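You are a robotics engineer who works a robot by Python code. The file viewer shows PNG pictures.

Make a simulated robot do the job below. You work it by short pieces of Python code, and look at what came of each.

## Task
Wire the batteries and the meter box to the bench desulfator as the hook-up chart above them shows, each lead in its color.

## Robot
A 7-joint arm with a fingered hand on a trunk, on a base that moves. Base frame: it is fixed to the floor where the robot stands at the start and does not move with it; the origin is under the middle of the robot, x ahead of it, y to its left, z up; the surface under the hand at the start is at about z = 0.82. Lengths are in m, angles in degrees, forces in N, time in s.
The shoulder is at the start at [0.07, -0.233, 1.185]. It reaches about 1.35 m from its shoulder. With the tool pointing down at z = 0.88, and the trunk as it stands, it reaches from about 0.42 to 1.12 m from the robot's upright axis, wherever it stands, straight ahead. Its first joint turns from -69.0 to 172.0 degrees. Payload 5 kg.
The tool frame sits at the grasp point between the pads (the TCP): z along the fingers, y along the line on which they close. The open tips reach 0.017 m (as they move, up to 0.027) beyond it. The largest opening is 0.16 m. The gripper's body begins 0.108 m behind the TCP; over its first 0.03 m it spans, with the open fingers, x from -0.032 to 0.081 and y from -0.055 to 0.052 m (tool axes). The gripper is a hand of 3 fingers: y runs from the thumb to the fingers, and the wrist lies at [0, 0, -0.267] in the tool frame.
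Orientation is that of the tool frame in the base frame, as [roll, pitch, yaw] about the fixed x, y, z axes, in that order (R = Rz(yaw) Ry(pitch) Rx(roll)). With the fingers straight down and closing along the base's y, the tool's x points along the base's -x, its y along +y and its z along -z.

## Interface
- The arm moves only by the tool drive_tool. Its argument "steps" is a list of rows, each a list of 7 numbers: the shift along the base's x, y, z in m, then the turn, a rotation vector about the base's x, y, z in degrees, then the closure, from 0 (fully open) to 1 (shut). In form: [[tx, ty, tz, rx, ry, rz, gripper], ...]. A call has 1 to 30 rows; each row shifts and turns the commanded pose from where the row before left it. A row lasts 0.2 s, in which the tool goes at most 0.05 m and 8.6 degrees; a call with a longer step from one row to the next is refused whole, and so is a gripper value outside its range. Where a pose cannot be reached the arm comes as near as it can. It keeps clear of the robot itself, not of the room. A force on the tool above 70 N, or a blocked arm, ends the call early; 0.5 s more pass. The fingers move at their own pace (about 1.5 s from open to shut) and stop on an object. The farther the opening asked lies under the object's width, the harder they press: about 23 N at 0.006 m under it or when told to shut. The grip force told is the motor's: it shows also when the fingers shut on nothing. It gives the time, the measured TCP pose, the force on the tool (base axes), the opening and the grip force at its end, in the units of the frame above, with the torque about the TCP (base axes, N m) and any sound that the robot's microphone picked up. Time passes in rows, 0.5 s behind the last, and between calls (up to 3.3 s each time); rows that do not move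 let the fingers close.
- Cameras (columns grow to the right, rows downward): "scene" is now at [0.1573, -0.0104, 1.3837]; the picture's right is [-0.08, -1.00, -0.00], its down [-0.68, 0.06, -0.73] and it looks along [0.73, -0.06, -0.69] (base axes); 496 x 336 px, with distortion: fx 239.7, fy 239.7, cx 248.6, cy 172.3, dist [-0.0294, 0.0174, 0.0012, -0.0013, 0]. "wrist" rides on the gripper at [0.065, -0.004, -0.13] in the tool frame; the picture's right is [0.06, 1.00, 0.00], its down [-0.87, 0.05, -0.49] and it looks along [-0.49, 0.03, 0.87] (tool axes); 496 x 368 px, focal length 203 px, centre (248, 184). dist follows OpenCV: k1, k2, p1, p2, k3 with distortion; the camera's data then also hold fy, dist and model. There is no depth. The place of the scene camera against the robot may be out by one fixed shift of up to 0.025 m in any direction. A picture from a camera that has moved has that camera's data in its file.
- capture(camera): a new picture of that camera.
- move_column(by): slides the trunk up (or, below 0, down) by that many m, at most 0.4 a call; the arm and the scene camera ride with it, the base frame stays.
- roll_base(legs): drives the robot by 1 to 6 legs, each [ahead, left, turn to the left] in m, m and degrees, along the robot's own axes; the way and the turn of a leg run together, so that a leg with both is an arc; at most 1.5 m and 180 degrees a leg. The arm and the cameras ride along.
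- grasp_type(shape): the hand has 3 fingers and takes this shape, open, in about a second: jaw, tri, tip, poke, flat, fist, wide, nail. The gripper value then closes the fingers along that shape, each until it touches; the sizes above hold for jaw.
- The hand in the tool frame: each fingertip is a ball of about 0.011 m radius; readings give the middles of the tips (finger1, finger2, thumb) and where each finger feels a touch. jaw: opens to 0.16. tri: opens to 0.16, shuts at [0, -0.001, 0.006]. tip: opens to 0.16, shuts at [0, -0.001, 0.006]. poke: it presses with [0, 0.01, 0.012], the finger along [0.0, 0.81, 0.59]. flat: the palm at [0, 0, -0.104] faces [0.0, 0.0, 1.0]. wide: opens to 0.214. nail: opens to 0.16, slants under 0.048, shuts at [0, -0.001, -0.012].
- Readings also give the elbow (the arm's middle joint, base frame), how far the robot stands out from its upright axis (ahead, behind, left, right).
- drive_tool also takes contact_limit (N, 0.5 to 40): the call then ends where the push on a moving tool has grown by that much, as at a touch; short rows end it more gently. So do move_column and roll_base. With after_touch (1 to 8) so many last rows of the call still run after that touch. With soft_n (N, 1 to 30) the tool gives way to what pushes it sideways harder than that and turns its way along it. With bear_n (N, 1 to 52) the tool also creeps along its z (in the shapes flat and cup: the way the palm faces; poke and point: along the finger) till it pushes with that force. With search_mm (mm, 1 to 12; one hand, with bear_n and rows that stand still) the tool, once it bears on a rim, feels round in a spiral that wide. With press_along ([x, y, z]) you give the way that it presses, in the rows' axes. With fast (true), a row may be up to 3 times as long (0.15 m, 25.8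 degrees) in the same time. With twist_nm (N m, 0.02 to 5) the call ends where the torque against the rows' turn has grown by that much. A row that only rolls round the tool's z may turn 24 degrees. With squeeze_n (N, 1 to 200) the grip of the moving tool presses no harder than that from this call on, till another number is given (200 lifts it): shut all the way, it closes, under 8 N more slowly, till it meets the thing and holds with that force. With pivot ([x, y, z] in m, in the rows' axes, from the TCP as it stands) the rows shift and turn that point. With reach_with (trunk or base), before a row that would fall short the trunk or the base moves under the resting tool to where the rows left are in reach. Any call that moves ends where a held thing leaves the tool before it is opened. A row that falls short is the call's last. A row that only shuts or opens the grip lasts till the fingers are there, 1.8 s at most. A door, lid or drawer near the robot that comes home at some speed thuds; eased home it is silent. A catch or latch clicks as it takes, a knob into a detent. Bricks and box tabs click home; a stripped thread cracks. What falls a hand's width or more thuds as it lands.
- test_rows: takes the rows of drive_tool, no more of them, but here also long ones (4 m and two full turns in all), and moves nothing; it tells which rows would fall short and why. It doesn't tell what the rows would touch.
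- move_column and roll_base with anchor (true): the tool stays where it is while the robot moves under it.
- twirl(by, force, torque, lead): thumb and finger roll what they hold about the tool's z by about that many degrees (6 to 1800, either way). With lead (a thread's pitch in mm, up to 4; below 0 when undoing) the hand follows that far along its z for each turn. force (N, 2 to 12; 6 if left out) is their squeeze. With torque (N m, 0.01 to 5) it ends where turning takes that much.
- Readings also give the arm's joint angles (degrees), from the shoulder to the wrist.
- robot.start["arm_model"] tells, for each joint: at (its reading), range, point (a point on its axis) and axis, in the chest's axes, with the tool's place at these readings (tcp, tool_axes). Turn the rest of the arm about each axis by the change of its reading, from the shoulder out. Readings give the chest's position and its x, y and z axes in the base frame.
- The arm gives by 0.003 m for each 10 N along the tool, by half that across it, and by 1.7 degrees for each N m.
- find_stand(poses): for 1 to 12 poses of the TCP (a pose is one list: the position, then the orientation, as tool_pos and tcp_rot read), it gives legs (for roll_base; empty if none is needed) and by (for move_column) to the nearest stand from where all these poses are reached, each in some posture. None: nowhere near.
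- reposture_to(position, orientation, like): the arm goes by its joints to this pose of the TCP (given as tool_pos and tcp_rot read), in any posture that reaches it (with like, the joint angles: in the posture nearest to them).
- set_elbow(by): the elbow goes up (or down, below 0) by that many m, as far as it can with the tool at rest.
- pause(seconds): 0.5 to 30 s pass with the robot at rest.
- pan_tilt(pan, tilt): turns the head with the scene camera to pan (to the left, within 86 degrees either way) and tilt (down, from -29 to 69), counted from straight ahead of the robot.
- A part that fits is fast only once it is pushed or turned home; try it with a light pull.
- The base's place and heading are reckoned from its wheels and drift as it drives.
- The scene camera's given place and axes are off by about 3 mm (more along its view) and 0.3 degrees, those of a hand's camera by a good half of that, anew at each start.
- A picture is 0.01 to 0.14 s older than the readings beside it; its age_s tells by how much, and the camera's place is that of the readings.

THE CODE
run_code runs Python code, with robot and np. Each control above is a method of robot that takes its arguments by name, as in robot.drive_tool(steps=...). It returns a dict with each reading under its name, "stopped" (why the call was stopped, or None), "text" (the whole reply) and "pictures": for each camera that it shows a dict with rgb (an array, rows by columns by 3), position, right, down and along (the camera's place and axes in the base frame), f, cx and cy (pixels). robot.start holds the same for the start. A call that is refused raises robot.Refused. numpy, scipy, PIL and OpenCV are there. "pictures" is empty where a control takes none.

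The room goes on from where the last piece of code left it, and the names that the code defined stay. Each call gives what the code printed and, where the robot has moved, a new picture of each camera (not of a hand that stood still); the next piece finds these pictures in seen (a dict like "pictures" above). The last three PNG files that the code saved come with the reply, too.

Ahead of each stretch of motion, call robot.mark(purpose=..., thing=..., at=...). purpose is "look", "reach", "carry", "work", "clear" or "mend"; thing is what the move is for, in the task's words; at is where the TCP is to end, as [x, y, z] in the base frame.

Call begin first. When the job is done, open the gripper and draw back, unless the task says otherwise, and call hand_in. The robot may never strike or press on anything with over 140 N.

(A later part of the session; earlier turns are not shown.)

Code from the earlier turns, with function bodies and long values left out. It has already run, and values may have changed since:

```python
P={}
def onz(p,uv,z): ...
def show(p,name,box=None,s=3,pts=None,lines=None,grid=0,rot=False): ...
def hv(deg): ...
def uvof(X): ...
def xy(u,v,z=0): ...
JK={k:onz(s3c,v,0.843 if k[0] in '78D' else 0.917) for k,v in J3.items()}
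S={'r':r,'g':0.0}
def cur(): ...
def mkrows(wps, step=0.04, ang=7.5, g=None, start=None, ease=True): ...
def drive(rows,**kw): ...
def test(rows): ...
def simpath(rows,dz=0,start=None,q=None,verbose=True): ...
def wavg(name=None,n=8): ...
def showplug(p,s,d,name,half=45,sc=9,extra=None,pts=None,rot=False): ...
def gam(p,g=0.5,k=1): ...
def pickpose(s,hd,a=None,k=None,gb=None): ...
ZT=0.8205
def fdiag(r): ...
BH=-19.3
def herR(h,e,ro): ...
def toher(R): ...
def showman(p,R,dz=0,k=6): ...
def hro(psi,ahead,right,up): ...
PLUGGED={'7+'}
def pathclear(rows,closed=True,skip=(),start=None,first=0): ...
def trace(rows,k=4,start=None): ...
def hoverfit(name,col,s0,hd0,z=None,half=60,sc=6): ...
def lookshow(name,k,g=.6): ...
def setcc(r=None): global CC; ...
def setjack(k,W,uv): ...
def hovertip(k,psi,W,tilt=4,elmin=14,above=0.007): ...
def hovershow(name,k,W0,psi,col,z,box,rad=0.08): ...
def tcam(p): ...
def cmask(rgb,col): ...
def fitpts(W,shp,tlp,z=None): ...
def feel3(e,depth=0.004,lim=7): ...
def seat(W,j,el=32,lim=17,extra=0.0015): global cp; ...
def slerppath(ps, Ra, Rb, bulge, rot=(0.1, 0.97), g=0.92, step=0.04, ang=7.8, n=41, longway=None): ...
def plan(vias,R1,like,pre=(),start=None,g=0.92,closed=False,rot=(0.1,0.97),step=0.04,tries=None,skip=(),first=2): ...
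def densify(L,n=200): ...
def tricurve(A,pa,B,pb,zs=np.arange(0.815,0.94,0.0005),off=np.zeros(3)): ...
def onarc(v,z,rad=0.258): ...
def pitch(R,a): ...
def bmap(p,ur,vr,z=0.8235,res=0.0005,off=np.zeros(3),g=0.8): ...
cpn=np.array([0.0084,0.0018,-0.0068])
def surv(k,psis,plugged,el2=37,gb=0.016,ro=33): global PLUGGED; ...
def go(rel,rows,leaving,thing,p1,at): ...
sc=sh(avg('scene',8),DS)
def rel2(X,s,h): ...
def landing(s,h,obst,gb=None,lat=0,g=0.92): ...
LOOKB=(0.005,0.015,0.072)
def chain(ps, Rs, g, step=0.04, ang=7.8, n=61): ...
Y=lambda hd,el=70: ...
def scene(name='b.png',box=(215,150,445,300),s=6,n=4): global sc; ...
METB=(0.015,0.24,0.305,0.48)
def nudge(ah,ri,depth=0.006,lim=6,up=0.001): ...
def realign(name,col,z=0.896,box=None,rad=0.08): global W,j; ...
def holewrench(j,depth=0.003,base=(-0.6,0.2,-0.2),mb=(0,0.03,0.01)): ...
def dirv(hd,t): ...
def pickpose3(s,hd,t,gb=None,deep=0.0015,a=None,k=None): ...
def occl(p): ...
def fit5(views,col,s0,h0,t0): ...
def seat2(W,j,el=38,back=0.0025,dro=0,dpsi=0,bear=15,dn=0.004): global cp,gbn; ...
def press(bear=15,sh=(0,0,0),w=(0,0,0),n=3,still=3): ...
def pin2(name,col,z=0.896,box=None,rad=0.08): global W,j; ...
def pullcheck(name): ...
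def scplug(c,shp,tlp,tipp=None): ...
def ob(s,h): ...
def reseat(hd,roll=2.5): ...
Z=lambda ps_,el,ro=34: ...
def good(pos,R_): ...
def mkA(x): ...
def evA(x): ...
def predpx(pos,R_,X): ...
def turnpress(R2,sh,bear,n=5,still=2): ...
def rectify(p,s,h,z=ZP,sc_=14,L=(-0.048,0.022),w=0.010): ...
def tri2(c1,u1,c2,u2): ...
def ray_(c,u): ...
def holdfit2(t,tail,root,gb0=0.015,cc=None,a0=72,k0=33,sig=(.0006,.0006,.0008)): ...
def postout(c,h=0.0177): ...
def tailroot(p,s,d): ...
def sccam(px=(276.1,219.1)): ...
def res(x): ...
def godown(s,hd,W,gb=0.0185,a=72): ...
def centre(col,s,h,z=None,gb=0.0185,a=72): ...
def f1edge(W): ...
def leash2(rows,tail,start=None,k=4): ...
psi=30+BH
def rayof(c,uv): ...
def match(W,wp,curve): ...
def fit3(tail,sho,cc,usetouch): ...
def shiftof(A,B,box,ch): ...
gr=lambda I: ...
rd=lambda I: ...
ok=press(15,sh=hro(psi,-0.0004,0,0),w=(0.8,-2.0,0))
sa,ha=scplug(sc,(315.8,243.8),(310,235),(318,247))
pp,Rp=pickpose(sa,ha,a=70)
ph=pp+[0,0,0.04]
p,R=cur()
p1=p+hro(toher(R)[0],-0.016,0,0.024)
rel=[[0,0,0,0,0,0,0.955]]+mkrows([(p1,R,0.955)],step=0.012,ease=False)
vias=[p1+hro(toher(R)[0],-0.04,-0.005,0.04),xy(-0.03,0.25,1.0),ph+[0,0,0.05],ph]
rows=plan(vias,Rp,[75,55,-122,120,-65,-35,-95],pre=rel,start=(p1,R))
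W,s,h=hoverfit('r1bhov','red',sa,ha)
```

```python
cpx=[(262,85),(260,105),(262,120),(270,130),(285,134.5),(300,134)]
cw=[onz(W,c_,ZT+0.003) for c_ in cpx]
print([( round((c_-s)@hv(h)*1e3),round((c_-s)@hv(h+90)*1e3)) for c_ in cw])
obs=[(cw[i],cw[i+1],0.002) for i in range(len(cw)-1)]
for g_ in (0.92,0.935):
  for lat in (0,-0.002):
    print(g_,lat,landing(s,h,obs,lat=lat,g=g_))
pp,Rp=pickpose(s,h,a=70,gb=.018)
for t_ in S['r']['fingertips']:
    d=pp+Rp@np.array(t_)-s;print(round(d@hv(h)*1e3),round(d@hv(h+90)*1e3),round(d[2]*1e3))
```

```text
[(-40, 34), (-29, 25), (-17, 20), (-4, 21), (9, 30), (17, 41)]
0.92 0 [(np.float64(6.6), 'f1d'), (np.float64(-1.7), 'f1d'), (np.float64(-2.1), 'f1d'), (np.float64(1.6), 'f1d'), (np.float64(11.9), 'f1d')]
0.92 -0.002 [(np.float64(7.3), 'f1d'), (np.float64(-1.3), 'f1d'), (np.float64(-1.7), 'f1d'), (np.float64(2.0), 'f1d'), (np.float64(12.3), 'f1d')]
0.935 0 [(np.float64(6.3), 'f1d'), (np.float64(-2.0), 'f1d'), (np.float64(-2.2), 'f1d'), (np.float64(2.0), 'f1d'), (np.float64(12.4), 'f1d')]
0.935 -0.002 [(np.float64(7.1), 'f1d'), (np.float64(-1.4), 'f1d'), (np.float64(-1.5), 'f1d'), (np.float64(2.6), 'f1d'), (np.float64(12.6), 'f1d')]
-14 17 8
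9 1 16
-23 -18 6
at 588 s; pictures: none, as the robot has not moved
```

```python
robot.mark(purpose="reach", thing="red lead's second plug (for SWITCH OUT)", at=list(map(float,pp)))
r=godown(s-0.002*hv(h+90),h,W,gb=.018,a=70)
W,s,h,c=centre('red',s,h,gb=.018,a=70)
showplug(gam(W,.7),s,hv(h),'a.png',55,7)
```

```text
pos [0.7946, 0.0877, 0.8239] rot [168.0, 16.2, -26.0] F [0.6, 1.2, 0.8] M [0.0, -0.04, 0.0] open 0.0115 gf 0.1 q [86.5, 45.1, -127.9, 101.2, -65.4, 3.7, -101.4] STOP: stopped in row 9: the force on the tool changed by as much as was asked; the commanded pose now lies on the row's line, as far along as the tool got
    fingertips: [[0.0143, 0.0163, -0.012], [-0.0148, 0.0175, -0.0113], [0.0008, -0.0175, -0.0131]]
    touch: [-, -, [0.0071, -0.0201, -0.0018]]
    joints allow a turn about the tool's z of: [280.0, -70.0]
    stopped in row 9: the force on the tool changed by as much as was asked; the commanded pose now lies on the row's line, as far along as the tool got
    f1 z 0.8344 
    f2 z 0.8421 
    th z 0.8325 ('touch rel', array([ 0.0026, -0.0011, -0.0129]), 'z 0.8196')
off target [0.0019 0.0017 0.0007]
plug moved [ 1.3 -0.   0. ] 0.1 e 0.163 correction along 0.9 left 2.8 z -0.6
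at 591 s; pictures: scene, wrist, a.png
```

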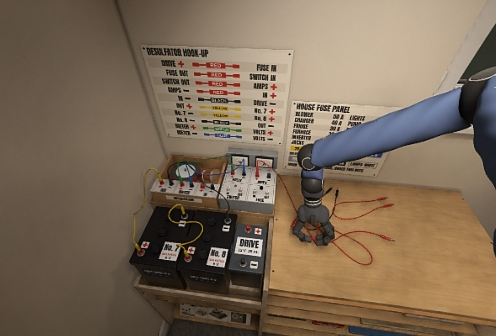

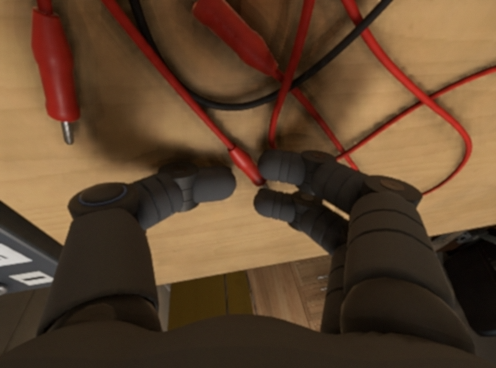

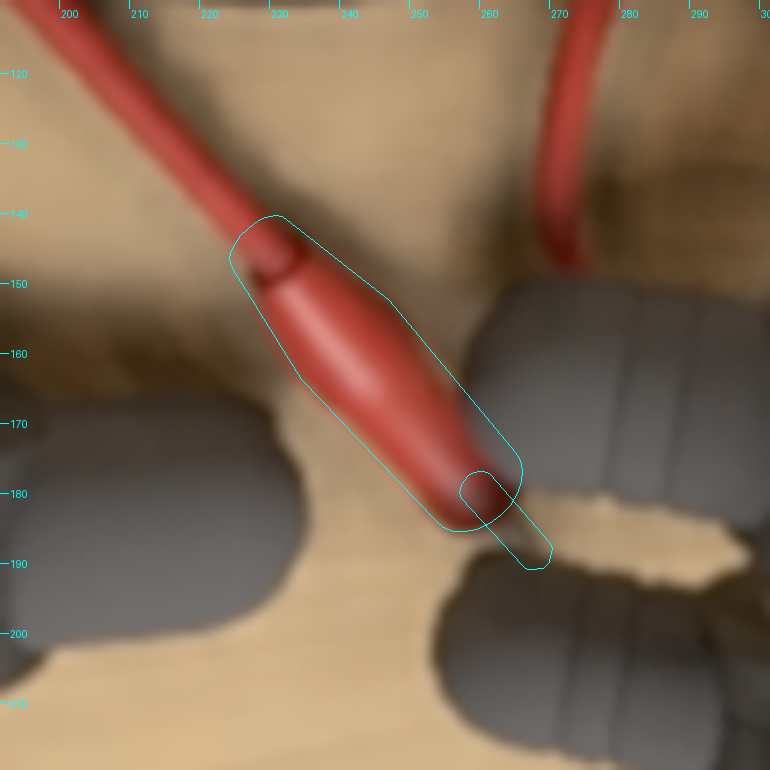

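```python
def shut2(c,sq=22):
    a=[float(c[0])/2,float(c[1])/2]
    rows=[[*a,-0.0012,0,0,0,0.95],[*a,-0.001,0,0,0,0.98],[0,0,-0.0003,0,0,0,1.0],[0,0,0,0,0,0,1.0],[0,0,0,0,0,0,1.0],[0,0,0,0,0,0,1.0]]
    r=drive(rows,squeeze_n=sq);fdiag(r);ft=np.array(r['fingertips']);print('GAP %.4f'%(ft[0,1]-ft[2,1]));return r
r=shut2(c)
W=wavg('r1bshut');print('f1edge',f1edge(W))
show(gam(W,.6),'a.png',(210,115,300,210),8,grid=5)
```

```text
pos [0.7923, 0.0845, 0.8223] rot [167.7, 16.1, -25.7] F [-0.8, -1.3, 5.6] M [-0.11, -0.05, -0.08] open 0.0 gf 22.2 q [86.4, 45.1, -128.1, 101.2, -65.4, 3.2, -101.6] STOP: None
    mean force: [-1.56, -1.15, 6.17]
    fingertips: [[0.0147, 0.0141, -0.0132], [-0.015, 0.0044, -0.0165], [-0.0002, -0.0088, -0.0154]]
    touch: [[0.0106, 0.007, -0.0091], -, [0.0038, -0.0006, -0.0085]]
    joints allow a turn about the tool's z of: [280.0, -70.0]
    f1 z 0.8335 ('touch rel', array([-0.0023,  0.0078, -0.0042]), 'z 0.8293')
    f2 z 0.8428 
    th z 0.8350 ('touch rel', array([-0.0019, -0.0096, -0.0059]), 'z 0.8291')
GAP 0.0229
f1edge 254.89298043200435
at 592 s; pictures: scene, wrist, a.png
```

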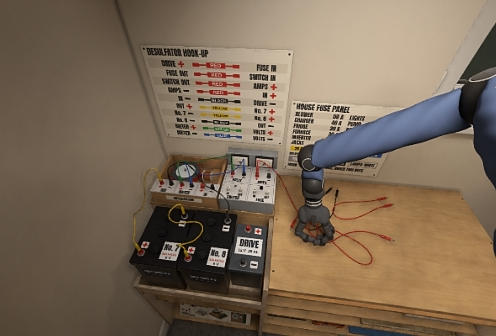

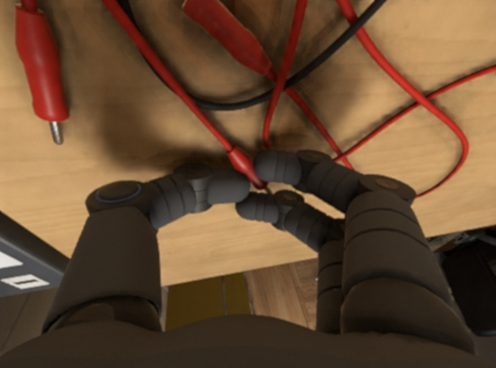

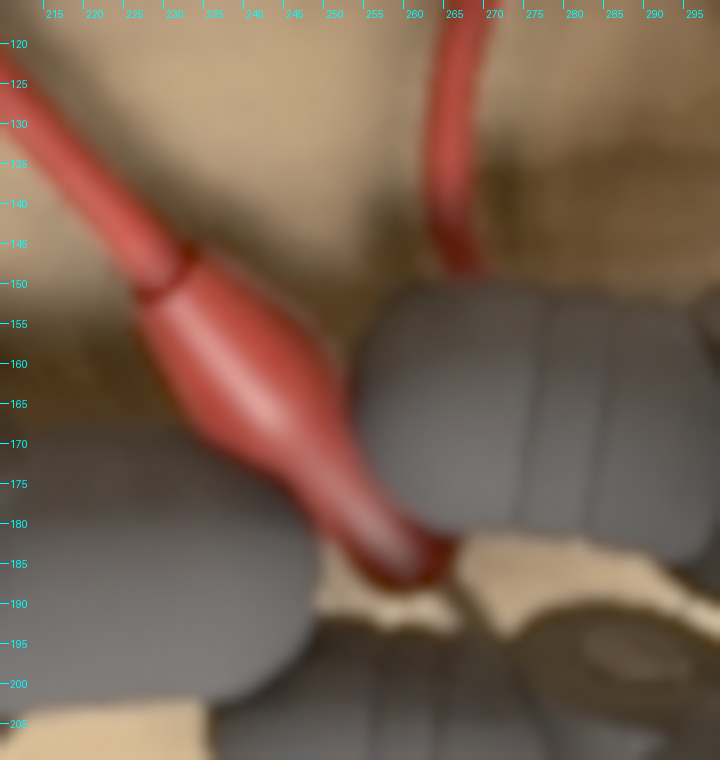

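```python
p,R=cur()
robot.mark(purpose="carry", thing="red lead's second plug to SWITCH OUT", at=list(map(float,JK['SWO']+[0,0,0.1])))
r=drive([[0,0,0.004,0,0,0,1.0],[0,0,0.008,0,0,0,1.0],[0,0,0.008,0,0,0,1.0]]);fdiag(r)
W=wavg('r1bup');print('f1edge',f1edge(W))
show(gam(W,.6),'a.png',(210,115,300,210),8,grid=5)
```

```text
pos [0.7937, 0.0845, 0.8409] rot [167.9, 16.1, -25.6] F [0.2, 0.3, -0.2] M [0.02, 0.01, 0.0] open 0.0 gf 21.9 q [87.9, 46.0, -127.6, 102.7, -66.7, 3.8, -101.4] STOP: None
    fingertips: [[0.0152, 0.0135, -0.012], [-0.0148, 0.0027, -0.0159], [-0.0002, -0.0086, -0.0138]]
    touch: [[0.0104, 0.0067, -0.0088], -, [0.0039, -0.002, -0.0086]]
    joints allow a turn about the tool's z of: [280.0, -70.0]
    f1 z 0.8507 ('touch rel', array([-0.0027,  0.0079, -0.003 ]), 'z 0.8476')
    f2 z 0.8605 
    th z 0.8522 ('touch rel', array([-0.0006, -0.0081, -0.0047]), 'z 0.8475')
f1edge 253.73456987802396
at 593 s; pictures: scene, wrist, a.png
```

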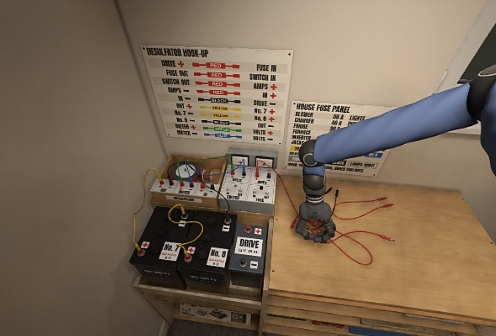

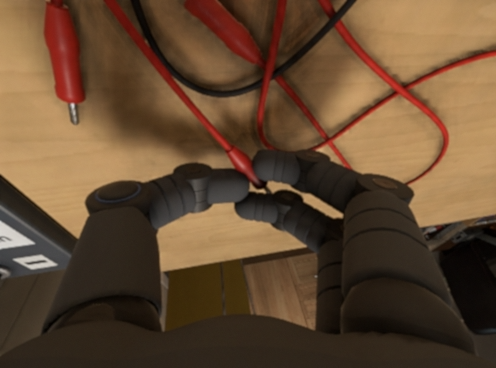

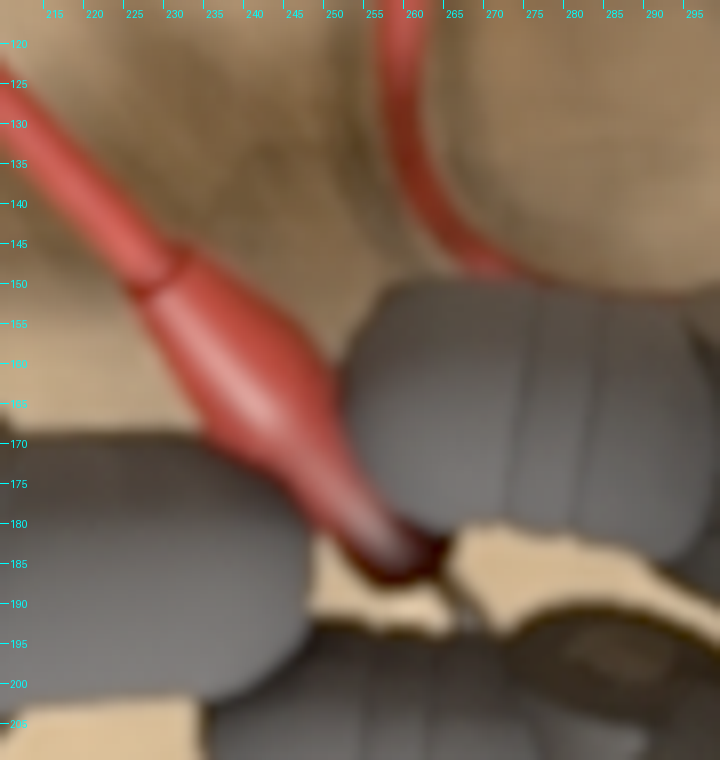

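```python
k='SWO';psi=27+BH
Rl=herR(psi,20,34);pj=JK[k]+[0,0,0.032]-Rl@cpn;pl=pj+hro(psi,*LOOKB)
p,R=cur()
ps=[p,xy(-0.13,0.22,0.97),xy(-0.03,0.27,1.15),xy(0.11,0.33,1.24),xy(0.23,0.38,1.19),xy(0.205,0.375,1.09),pl]
Rs=[R,Z(32,104,36),Z(32,86,35),Z(32,64),Z(32,44),Z(29,28),Rl]
rows=chain(ps,Rs,1.0,step=0.04)
q2,w=simpath(rows,verbose=False);print(len(rows),np.round(q2),w,pathclear(rows,True,(),None,4));test(rows);trace(rows,4);print(np.round(uvof(pl),3))
```

```text
24 [  78.   40. -132.  114.   50.  -61. -164.] (np.float64(1.2363792801254126e-15), np.float64(7.7670427581502395)) (23, ('FUI', (0.0672, 'f2p')))
24 every row is in reach
fingertips at the last pose, as now bent (base frame): [[1.051, 0.298, 1.019], [1.038, 0.321, 1.003], [1.046, 0.324, 1.02]]
   3 [-0.13  0.22  0.97] head -148 el 76 roll -144
   7 [-0.07  0.25  1.1 ] head -148 el 87 roll -145
   11 [0.03 0.3  1.21] head 32 el 75 roll 34
   15 [0.17 0.35 1.23] head 32 el 56 roll 34
   19 [0.22 0.38 1.13] head 30 el 33 roll 34
   23 [0.15 0.36 1.01] head 27 el 20 roll 34
[0.154 0.365 1.01 ]
at 593 s; pictures: scene, wrist
```

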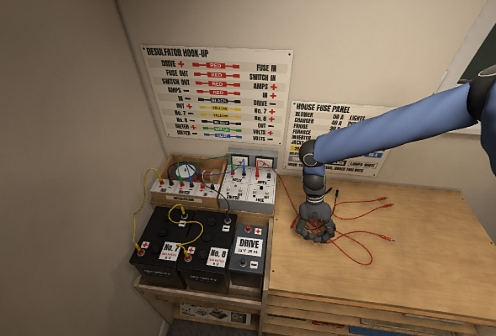

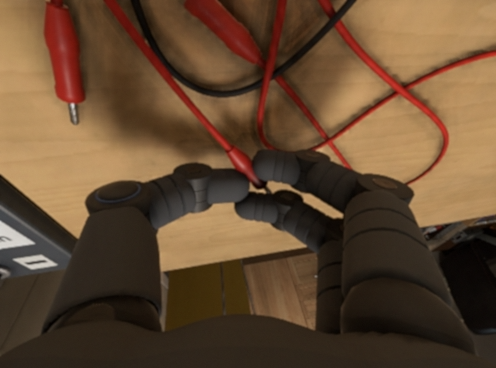

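```python
robot.mark(purpose="carry", thing="red lead's second plug to SWITCH OUT", at=list(map(float,pl)))
r=drive(rows[:19]);rest=rows[19:]
scene('b.png',(180,90,320,240),6,6)
```

```text
pos [1.097, 0.3804, 1.1636] rot [-144.7, -40.5, -35.6] F [-0.3, -0.1, -1.0] M [0.01, -0.01, -0.03] open 0.0 gf 22.1 q [99.8, 37.6, -113.8, 117.6, -43.4, -47.3, -92.1] STOP: None
    fingertips: [[0.0152, 0.0135, -0.012], [-0.0148, 0.0027, -0.0159], [-0.0004, -0.009, -0.0158]]
    touch: [[0.0106, 0.0059, -0.0088], -, [0.003, -0.0019, -0.0083]]
    joints allow a turn about the tool's z of: [300.0, -90.0]
noise 0.6634736013410865
at 598 s; pictures: scene, wrist, b.png
```

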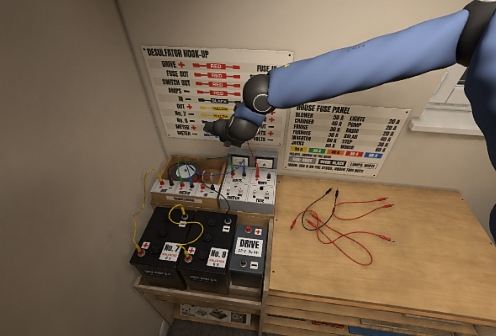

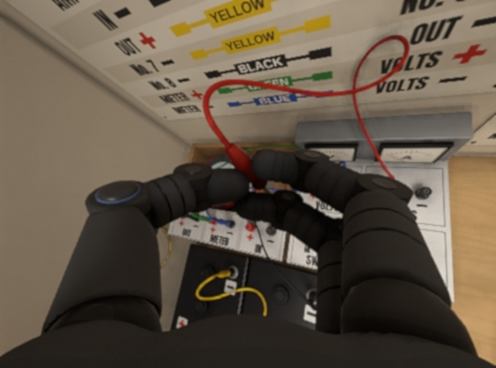

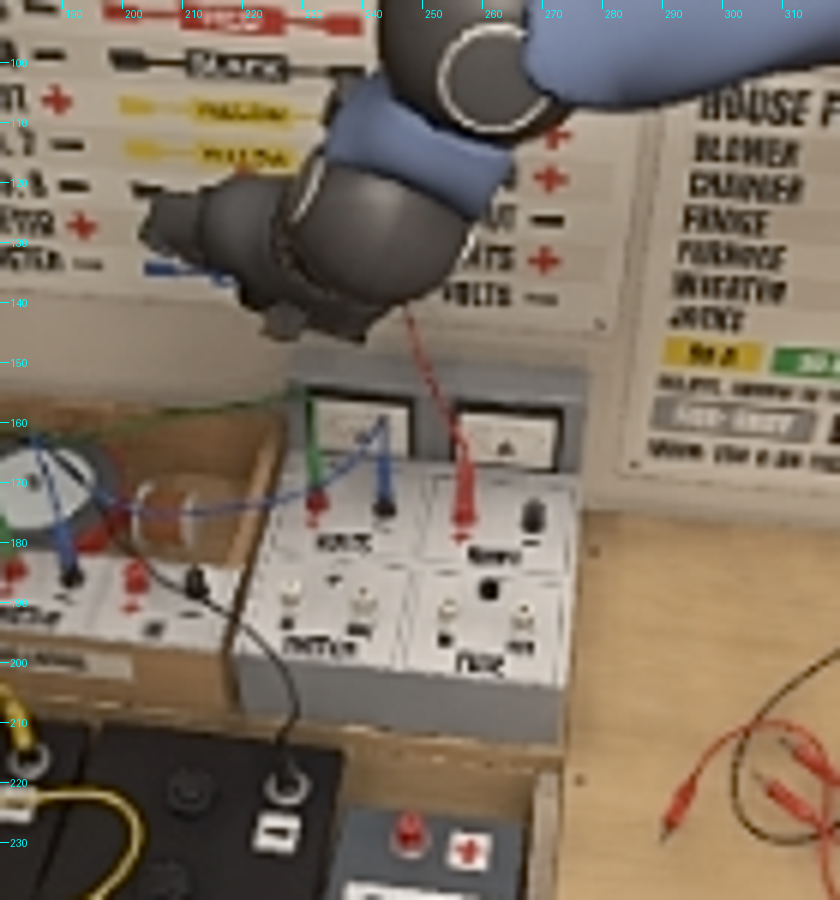

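```python
r=drive(rest)
W=lookshow('r1blook',k);print('f1edge',f1edge(W))
```

```text
pos [1.0611, 0.315, 1.0097] rot [-123.0, -51.5, -55.4] F [0.0, -1.1, -0.9] M [0.0, 0.0, 0.01] open 0.0 gf 9.8 q [80.9, 38.5, -136.4, 113.8, 52.9, -61.4, -163.9] STOP: None
    fingertips: [[0.0149, 0.0118, -0.0112], [-0.0154, 0.0048, -0.0143], [-0.0005, -0.0082, -0.0131]]
    touch: [[0.0107, 0.0049, -0.0079], -, [0.0046, -0.0031, -0.0083]]
    joints allow a turn about the tool's z of: [360.0, -20.0]
jack predicted [279.8912 240.7279]
f1edge 248.96798055408252
at 601 s; pictures: scene, wrist, a.png
```

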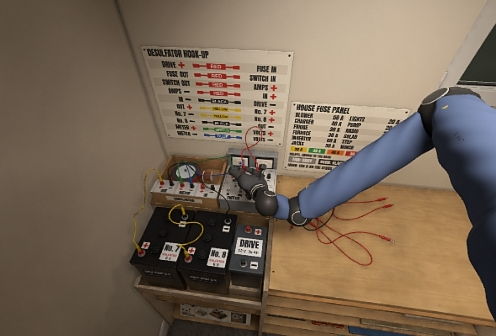

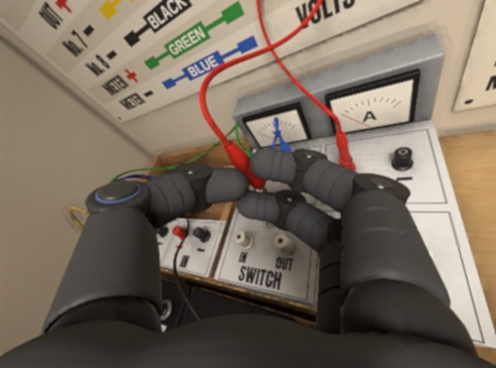

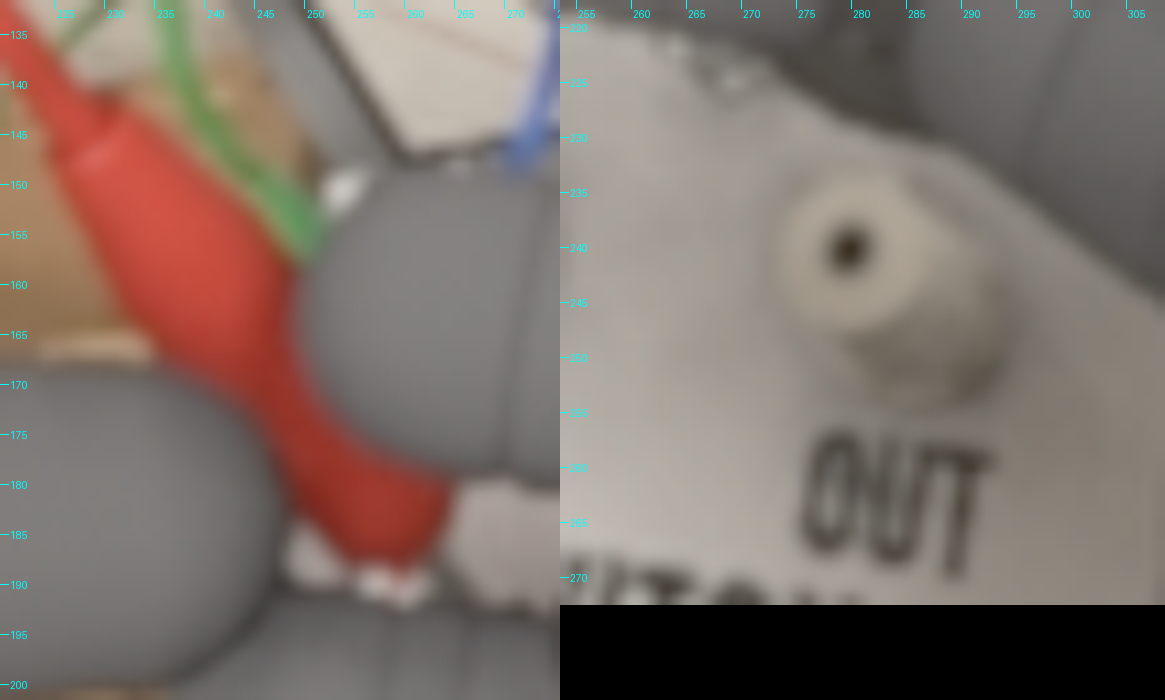

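```python
print(setcc());HS,HD=holdfit2(tcam(W),np.array([228.2,143.8]),np.array([261.6,187.6]),gb0=.016)
setjack(k,W,(279.8,240.2));W0=W
rows,ph,Ri=hovertip(k,psi,W,tilt=1,elmin=14,above=0.009)
q2,w=simpath(rows,verbose=False);print(np.round(q2),w)
if w[0]<1e-3:
    robot.mark(purpose="carry", thing="red lead's second plug to SWITCH OUT", at=list(map(float,ph)))
    r=drive(rows,contact_limit=6)
    W,j,e=hovershow('r1bhovS',k,W0,psi,'red',0.896,METB,0.08)
```

```text
[ 0.0078  0.0009 -0.0073]
hold [ 0.0084  0.0015 -0.0069 76.5498 34.5411  0.0159] res [ 0.9  1.1  0.5 -0.  -0.2  0.2 -0.3  0.2] tip [-0.0172  0.0191  0.0006]
SWO moved mm [0.6 0.  0. ]
el 14 [('boxes', (-0.005, 'f2p')), ('FUI', (0.0056, 'f1m')), ('toggle', (0.0212, 'f2n')), ('SWI', (0.0271, 'f2n'))]
[  73.   32. -139.  104.   71.  -57. -172.] (np.float64(0.005213570921642163), np.float64(0.0))
at 601 s; pictures: none, as the robot has not moved
```

```python
rows,ph,Ri=hovertip(k,psi,W,tilt=3.5,elmin=14,above=0.009)
q2,w=simpath(rows+[[0,0,-0.012,0,0,0,1.0]],verbose=False);print(np.round(q2),w)
t_=robot.test_rows(steps=rows+[[0,0,-0.012,0,0,0,1.0]])['text'];print(t_)
showman(ph,Ri,k=8)
if 'every row is in reach' in t_:
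    robot.mark(purpose="carry", thing="red lead's second plug to SWITCH OUT", at=list(map(float,ph)))
    r=drive(rows,contact_limit=6)
    W,j,e=hovershow('r1bhovS',k,W0,psi,'red',0.896,METB,0.08)
```

```text
el 17 [('boxes', (-0.0023, 'f2p')), ('FUI', (0.0068, 'f1m')), ('toggle', (0.0206, 'f2n')), ('SWI', (0.0267, 'f2n'))]
[  70.   35. -133.  105.   63.  -56. -171.] (np.float64(1.1673615151746523e-15), np.float64(0.6011840504956467))
every row is in reach
fingertips at the last pose, as now bent (base frame): [[1.046, 0.317, 0.944], [1.034, 0.339, 0.925], [1.04, 0.342, 0.944]]
    [ -5.  -8.  -0. 109.  -6. -32. 118.] elbow [-0.11 -0.36  0.94]
    [  7.  28. -39. 109.  25. -35. 146.] elbow [-0.38 -0.15  0.99]
    [ 21.  38. -62. 108.  37. -39. 158.] elbow [-0.42 -0.04  1.07]
    [ 32.  41. -77. 108.  43. -42. 164.] elbow [-0.43  0.02  1.12]
    [ 47.  43. -99. 107.  51. -47. 173.] elbow [-0.41  0.1   1.19]
    [  55.   42. -110.  107.   55.  -50.  178.] elbow [-0.39  0.13  1.23]
    [  68.   37. -128.  106.   61.  -55. -174.] elbow [-0.34  0.18  1.29]
    [  79.   29. -147.  105.   68.  -62. -164.] elbow [-0.26  0.22  1.36]
pos [1.0538, 0.3371, 0.9493] rot [-118.1, -51.7, -59.4] F [-0.1, 0.5, 0.3] M [0.0, -0.03, 0.02] open 0.0 gf 10.1 q [74.2, 33.0, -138.3, 107.1, 66.7, -59.2, -170.6] STOP: None
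    fingertips: [[0.0149, 0.0118, -0.0112], [-0.0154, 0.0048, -0.0143], [-0.0005, -0.0082, -0.0131]]
    touch: [[0.0107, 0.0052, -0.0087], -, [0.0046, -0.0019, -0.0076]]
    joints allow a turn about the tool's z of: [360.0, -10.0]
align mm [-0.22  1.04 -0.  ] ncc 0.95 n 4702
tip->jack ahead 1.1 right 2.5 down 11.7 mm pin lean ahead -3.5 right -0.3 deg
at 604 s; pictures: scene, wrist, a.png
```

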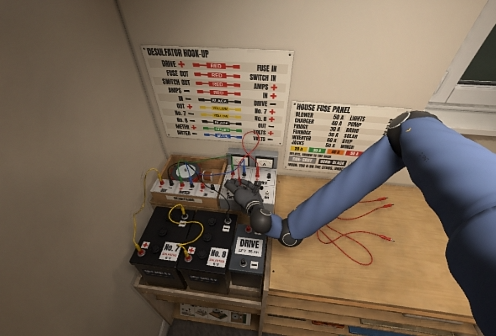

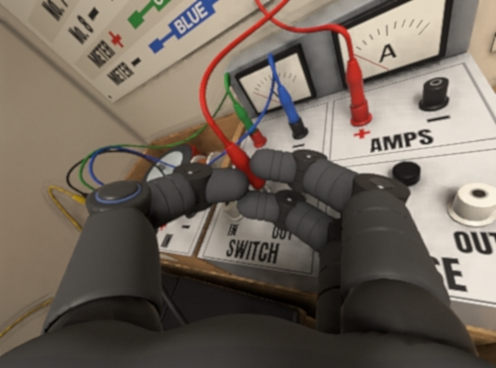

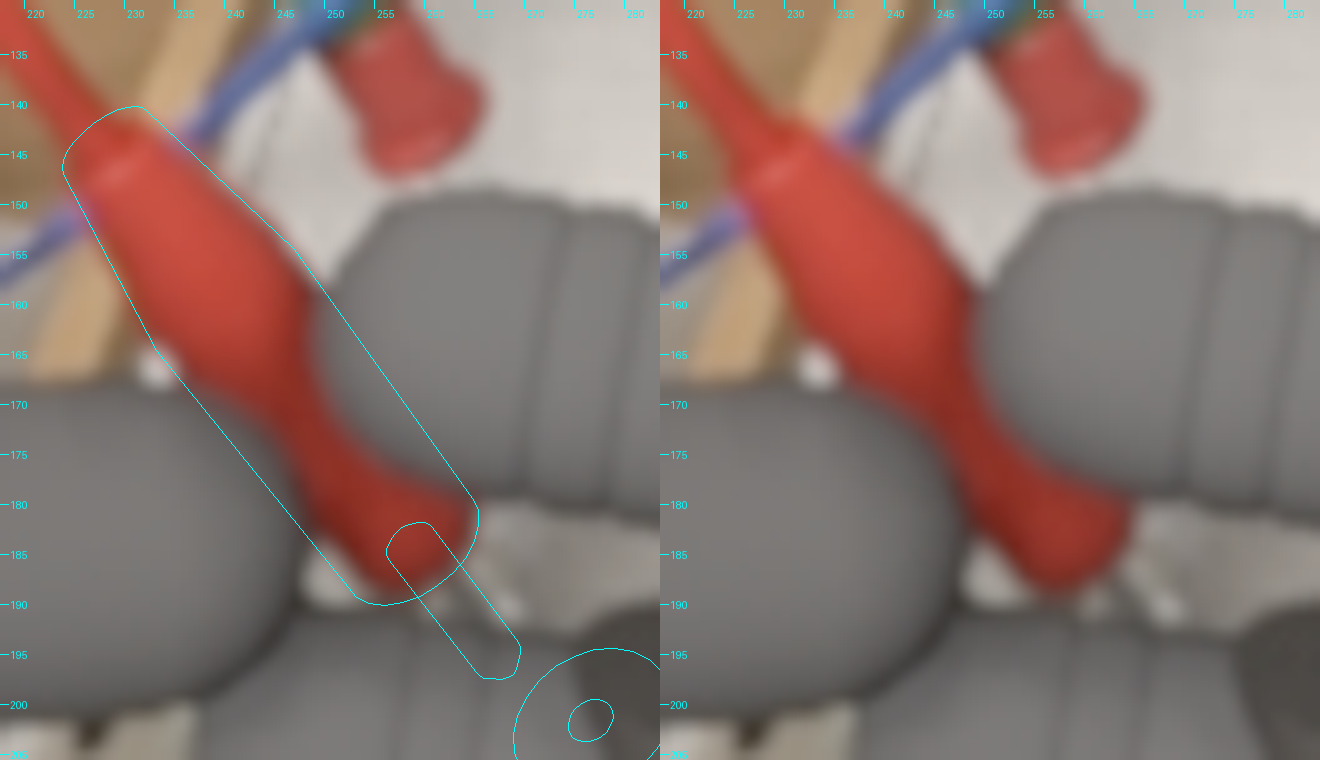

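```python
robot.mark(purpose="work", thing="press the red plug into SWITCH OUT", at=list(map(float,cur()[0]+e-[0,0,0.012])))
r=feel3(e+hro(psi,-0.0003,0.0003,0),0.004,6)
realign('r1bf1','red',box=METB)
holewrench(j,base=(0,0.3,0),mb=(0,-0.02,0.02))
```

```text
pos [1.0533, 0.3353, 0.9343] rot [-118.3, -51.6, -59.2] F [0.0, 0.3, 1.8] M [-0.04, 0.03, 0.01] open 0.0 gf 21.5 q [71.1, 34.2, -134.9, 105.7, 65.0, -57.2, -171.5] STOP: stopped in row 10: the force on the tool changed by as much as was asked; the commanded pose now lies on the row's line, as far along as the tool got
    fingertips: [[0.0149, 0.0118, -0.0112], [-0.0148, 0.0031, -0.0152], [-0.0005, -0.0082, -0.0131]]
    touch: [[0.0111, 0.0055, -0.0063], [-0.0251, 0.0621, -0.0463], [0.0035, -0.0012, -0.0089]]
    joints allow a turn about the tool's z of: [360.0, -10.0]
    stopped in row 10: the force on the tool changed by as much as was asked; the commanded pose now lies on the row's line, as far along as the tool got
align mm [-0.85  0.86 -0.01] ncc 0.96 n 4442
tip->jack ahead 0.9 right 1.0 down -3.3 mm pin lean ahead -3.6 right -0.4 deg
(np.float64(1.1), 'f2d')
F [0.  0.  1.8] M at hole [-0.025  0.042 -0.01 ]
at 606 s; pictures: scene, wrist, a.png
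```

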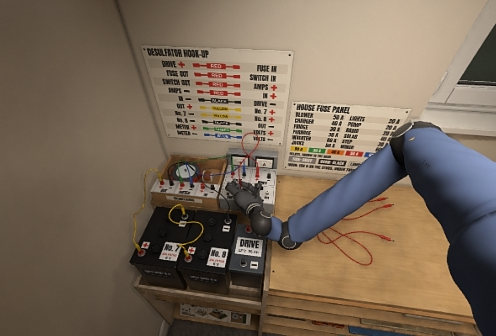

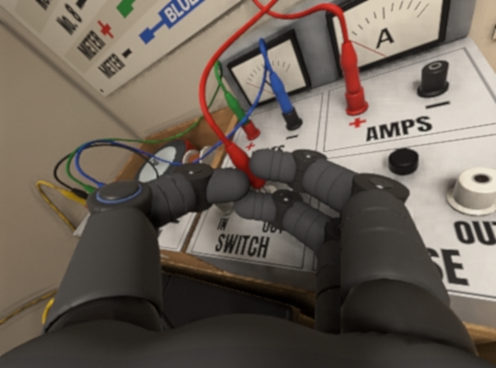

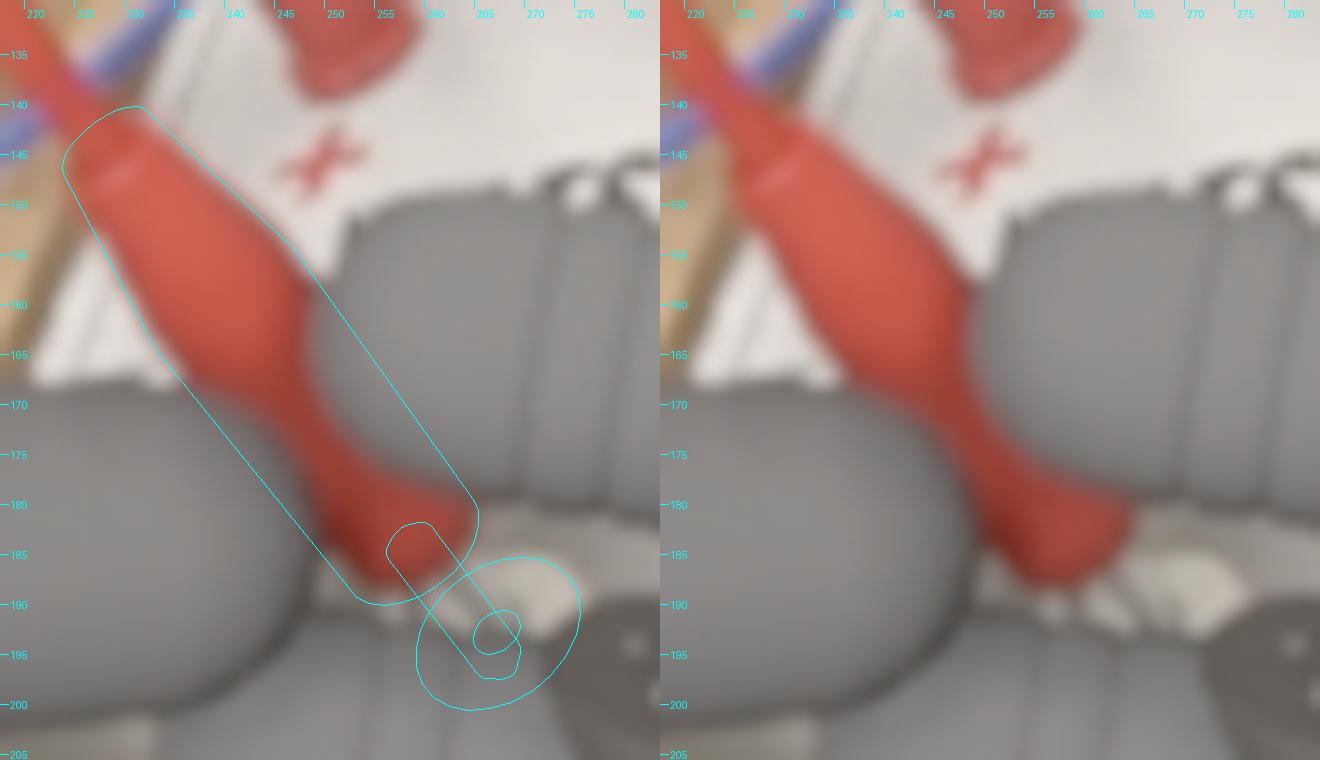

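```python
jj=j+hro(psi,-0.0003,-0.0006,0)
ok=seat2(W,jj,el=39,back=0.0025);print('snap',ok)
pin2('r1bs1','red',box=METB)
```

```text
pinch->jack ahead -1.5 right 0.2, to go 12.6
pos [1.0505, 0.3327, 0.9323] rot [-144.3, -39.9, -40.7] F [10.7, 2.5, 2.1] M [0.05, -0.25, 0.04] open 0.0 gf 21.3 q [71.5, 43.6, -110.8, 112.0, -7.2, -59.3, -128.4] STOP: None
    fingertips: [[0.0152, 0.0119, -0.0092], [-0.0151, 0.0018, -0.0147], [-0.0001, -0.0094, -0.0129]]
    touch: [[0.0107, 0.0047, -0.0039], -, [0.0042, -0.0034, -0.0059]]
    joints allow a turn about the tool's z of: [320.0, -80.0]
F [11.3  2.3  2.3] M at hole [ 0.013 -0.041 -0.025]
pos [1.0476, 0.3322, 0.925] rot [-144.4, -39.8, -40.5] F [7.3, 1.7, 8.8] M [-0.06, -0.18, 0.03] open 0.0 gf 21.9 q [71.2, 43.4, -111.2, 111.5, -6.5, -59.1, -128.8] STOP: None
    mean force: [9.04, 1.17, 8.19]
    fingertips: [[0.0152, 0.0119, -0.0092], [-0.0151, 0.0018, -0.0147], [-0.0001, -0.0094, -0.0129]]
    touch: [[0.0106, 0.0051, -0.0043], -, [0.0035, -0.0023, -0.0077]]
    joints allow a turn about the tool's z of: [320.0, -70.0]
snap False
align mm [-0.85  0.59 -0.  ] ncc 0.96 n 2227
pinch rel jack mm: ahead -1.1 right 0.8 up 20.4 (np.float64(5.7), 'f2d')
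F [7.9 1.5 9. ] M at hole [-0.031 -0.088 -0.026]
at 610 s; pictures: scene, wrist, a.png
```

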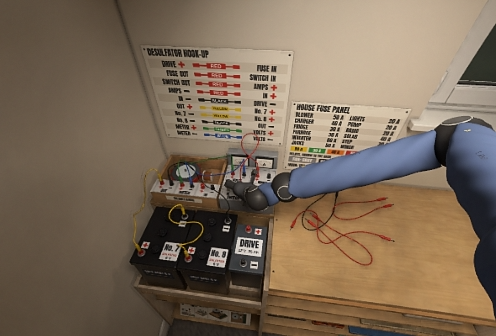

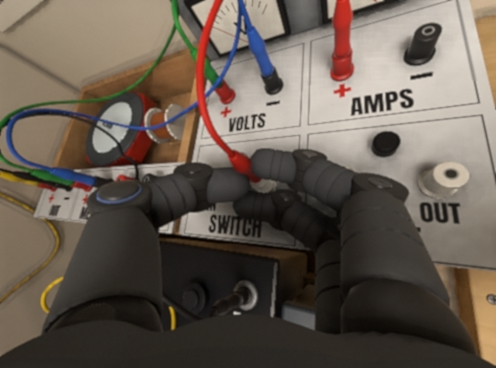

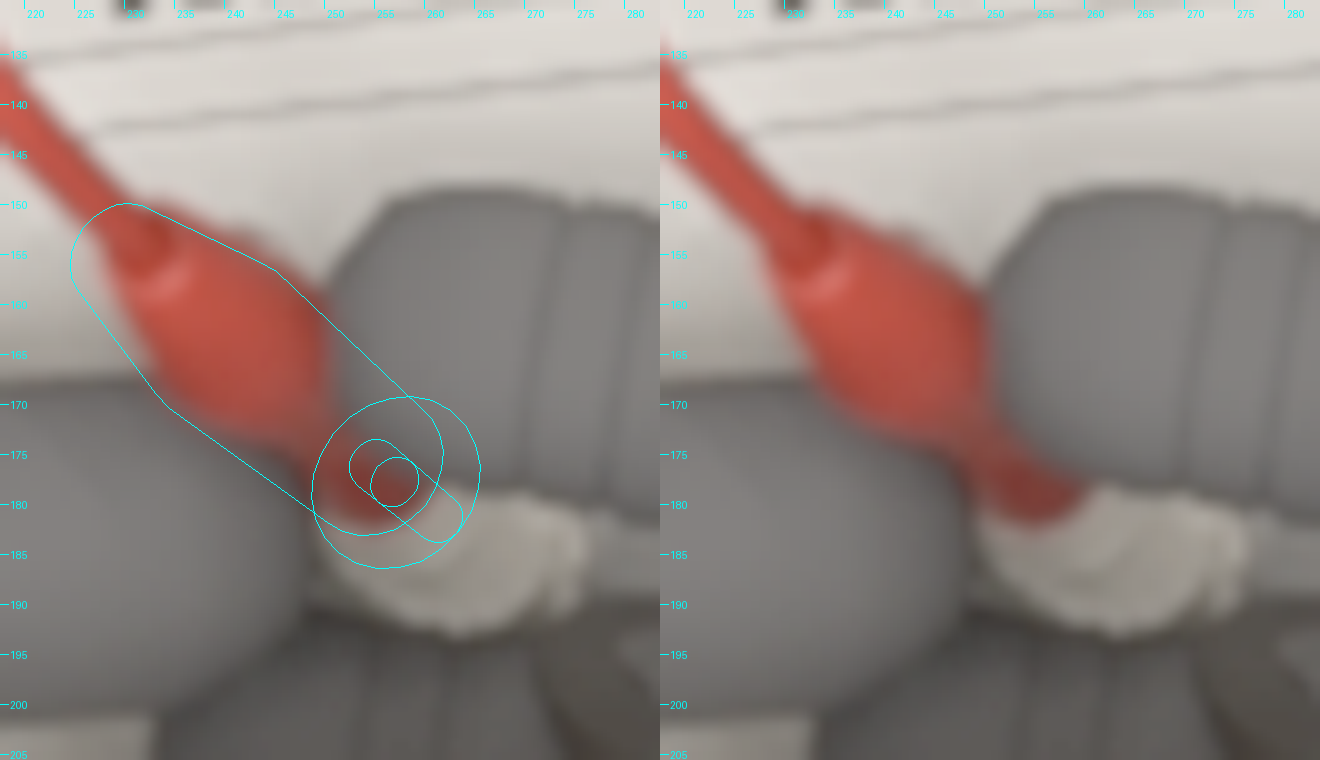

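```python
ok=press(15,sh=hro(psi,0.0012,0,0),w=(0,-2.0,0));print('snap',ok)
pin2('r1bs2','red',box=METB)
```

```text
pos [1.0488, 0.3335, 0.9227] rot [-142.9, -41.5, -41.5] F [7.0, -0.3, 15.3] M [-0.1, -0.11, 0.03] open 0.0 gf 21.7 q [71.6, 42.7, -114.4, 111.2, 1.1, -59.9, -133.5] STOP: None
    mean force: [6.48, -0.55, 12.47]
    fingertips: [[0.0153, 0.0117, -0.0112], [-0.0151, 0.0018, -0.0147], [0.0004, -0.0088, -0.0146]]
    touch: [[0.0113, 0.0052, -0.0039], -, [0.0044, -0.0029, -0.0083]]
    joints allow a turn about the tool's z of: [330.0, -70.0]
    heard: snap
snap True
align mm [-0.77  1.06 -0.  ] ncc 0.95 n 2314
pinch rel jack mm: ahead -1.3 right 0.6 up 17.5 (np.float64(4.1), 'f2d')
F [ 7.6 -0.5 15.5] M at hole [ 0.007 -0.051 -0.029]
at 611 s; pictures: scene, wrist, a.png
```

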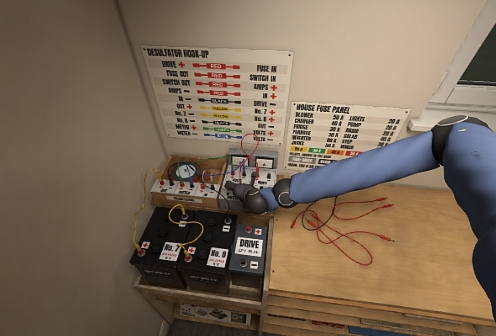

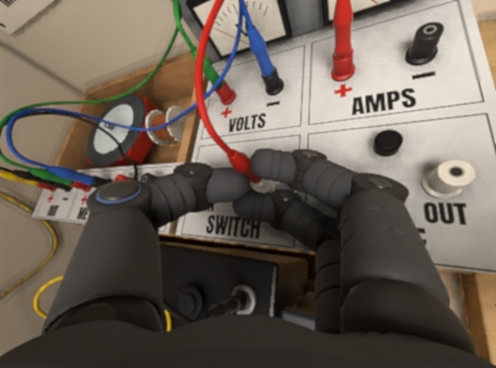

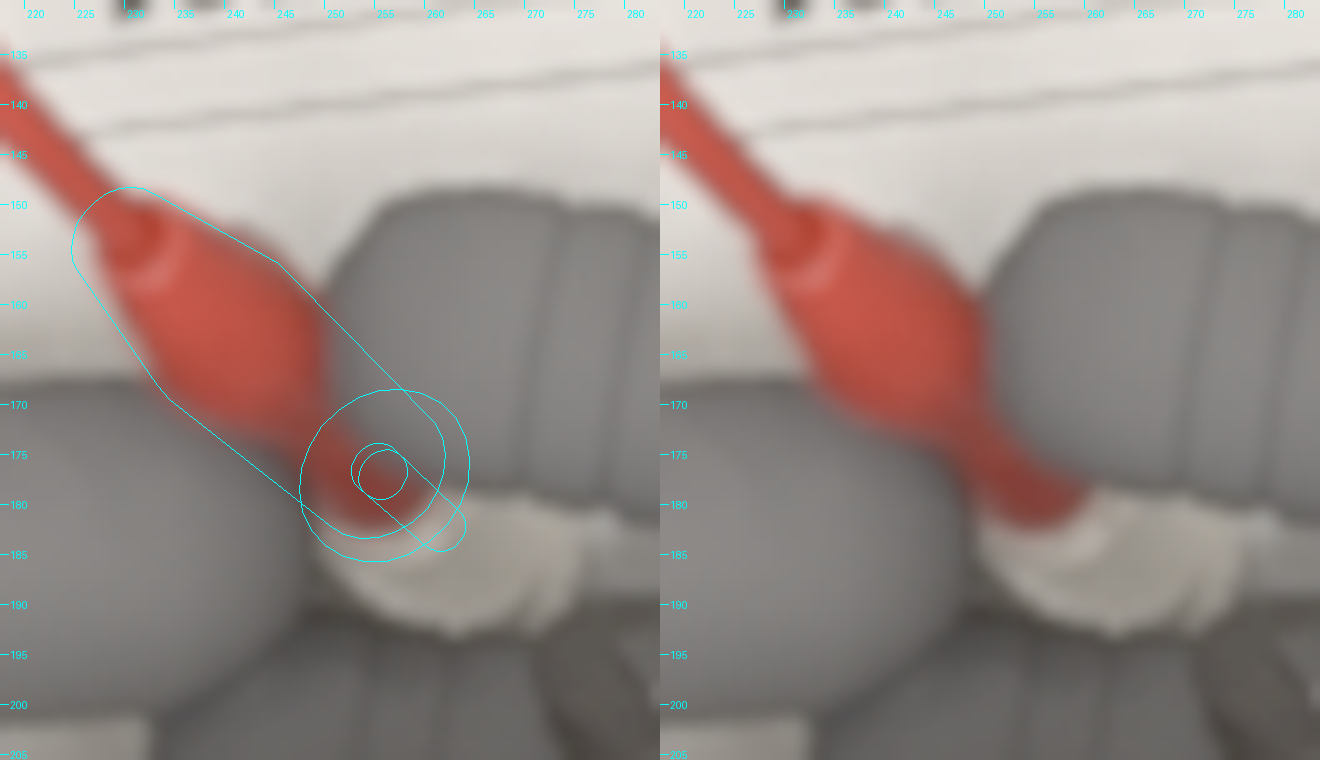

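```python
pullcheck('SWITCH OUT');PLUGGED.add('SWO');JK[k]=j.copy()
show(gam(P['r1bhov'],.65),'a.png',(120,0,496,190),4,grid=20)
show(gam(P['r1bup'],.65),'b.png',(120,0,496,190),4,grid=20)
```

```text
pull: F0 0.0 rose -0.5 mm F [4.8, 2.5, -2.2] [] stopped in row 3:
at 613 s; pictures: scene, wrist, a.png, b.png
```

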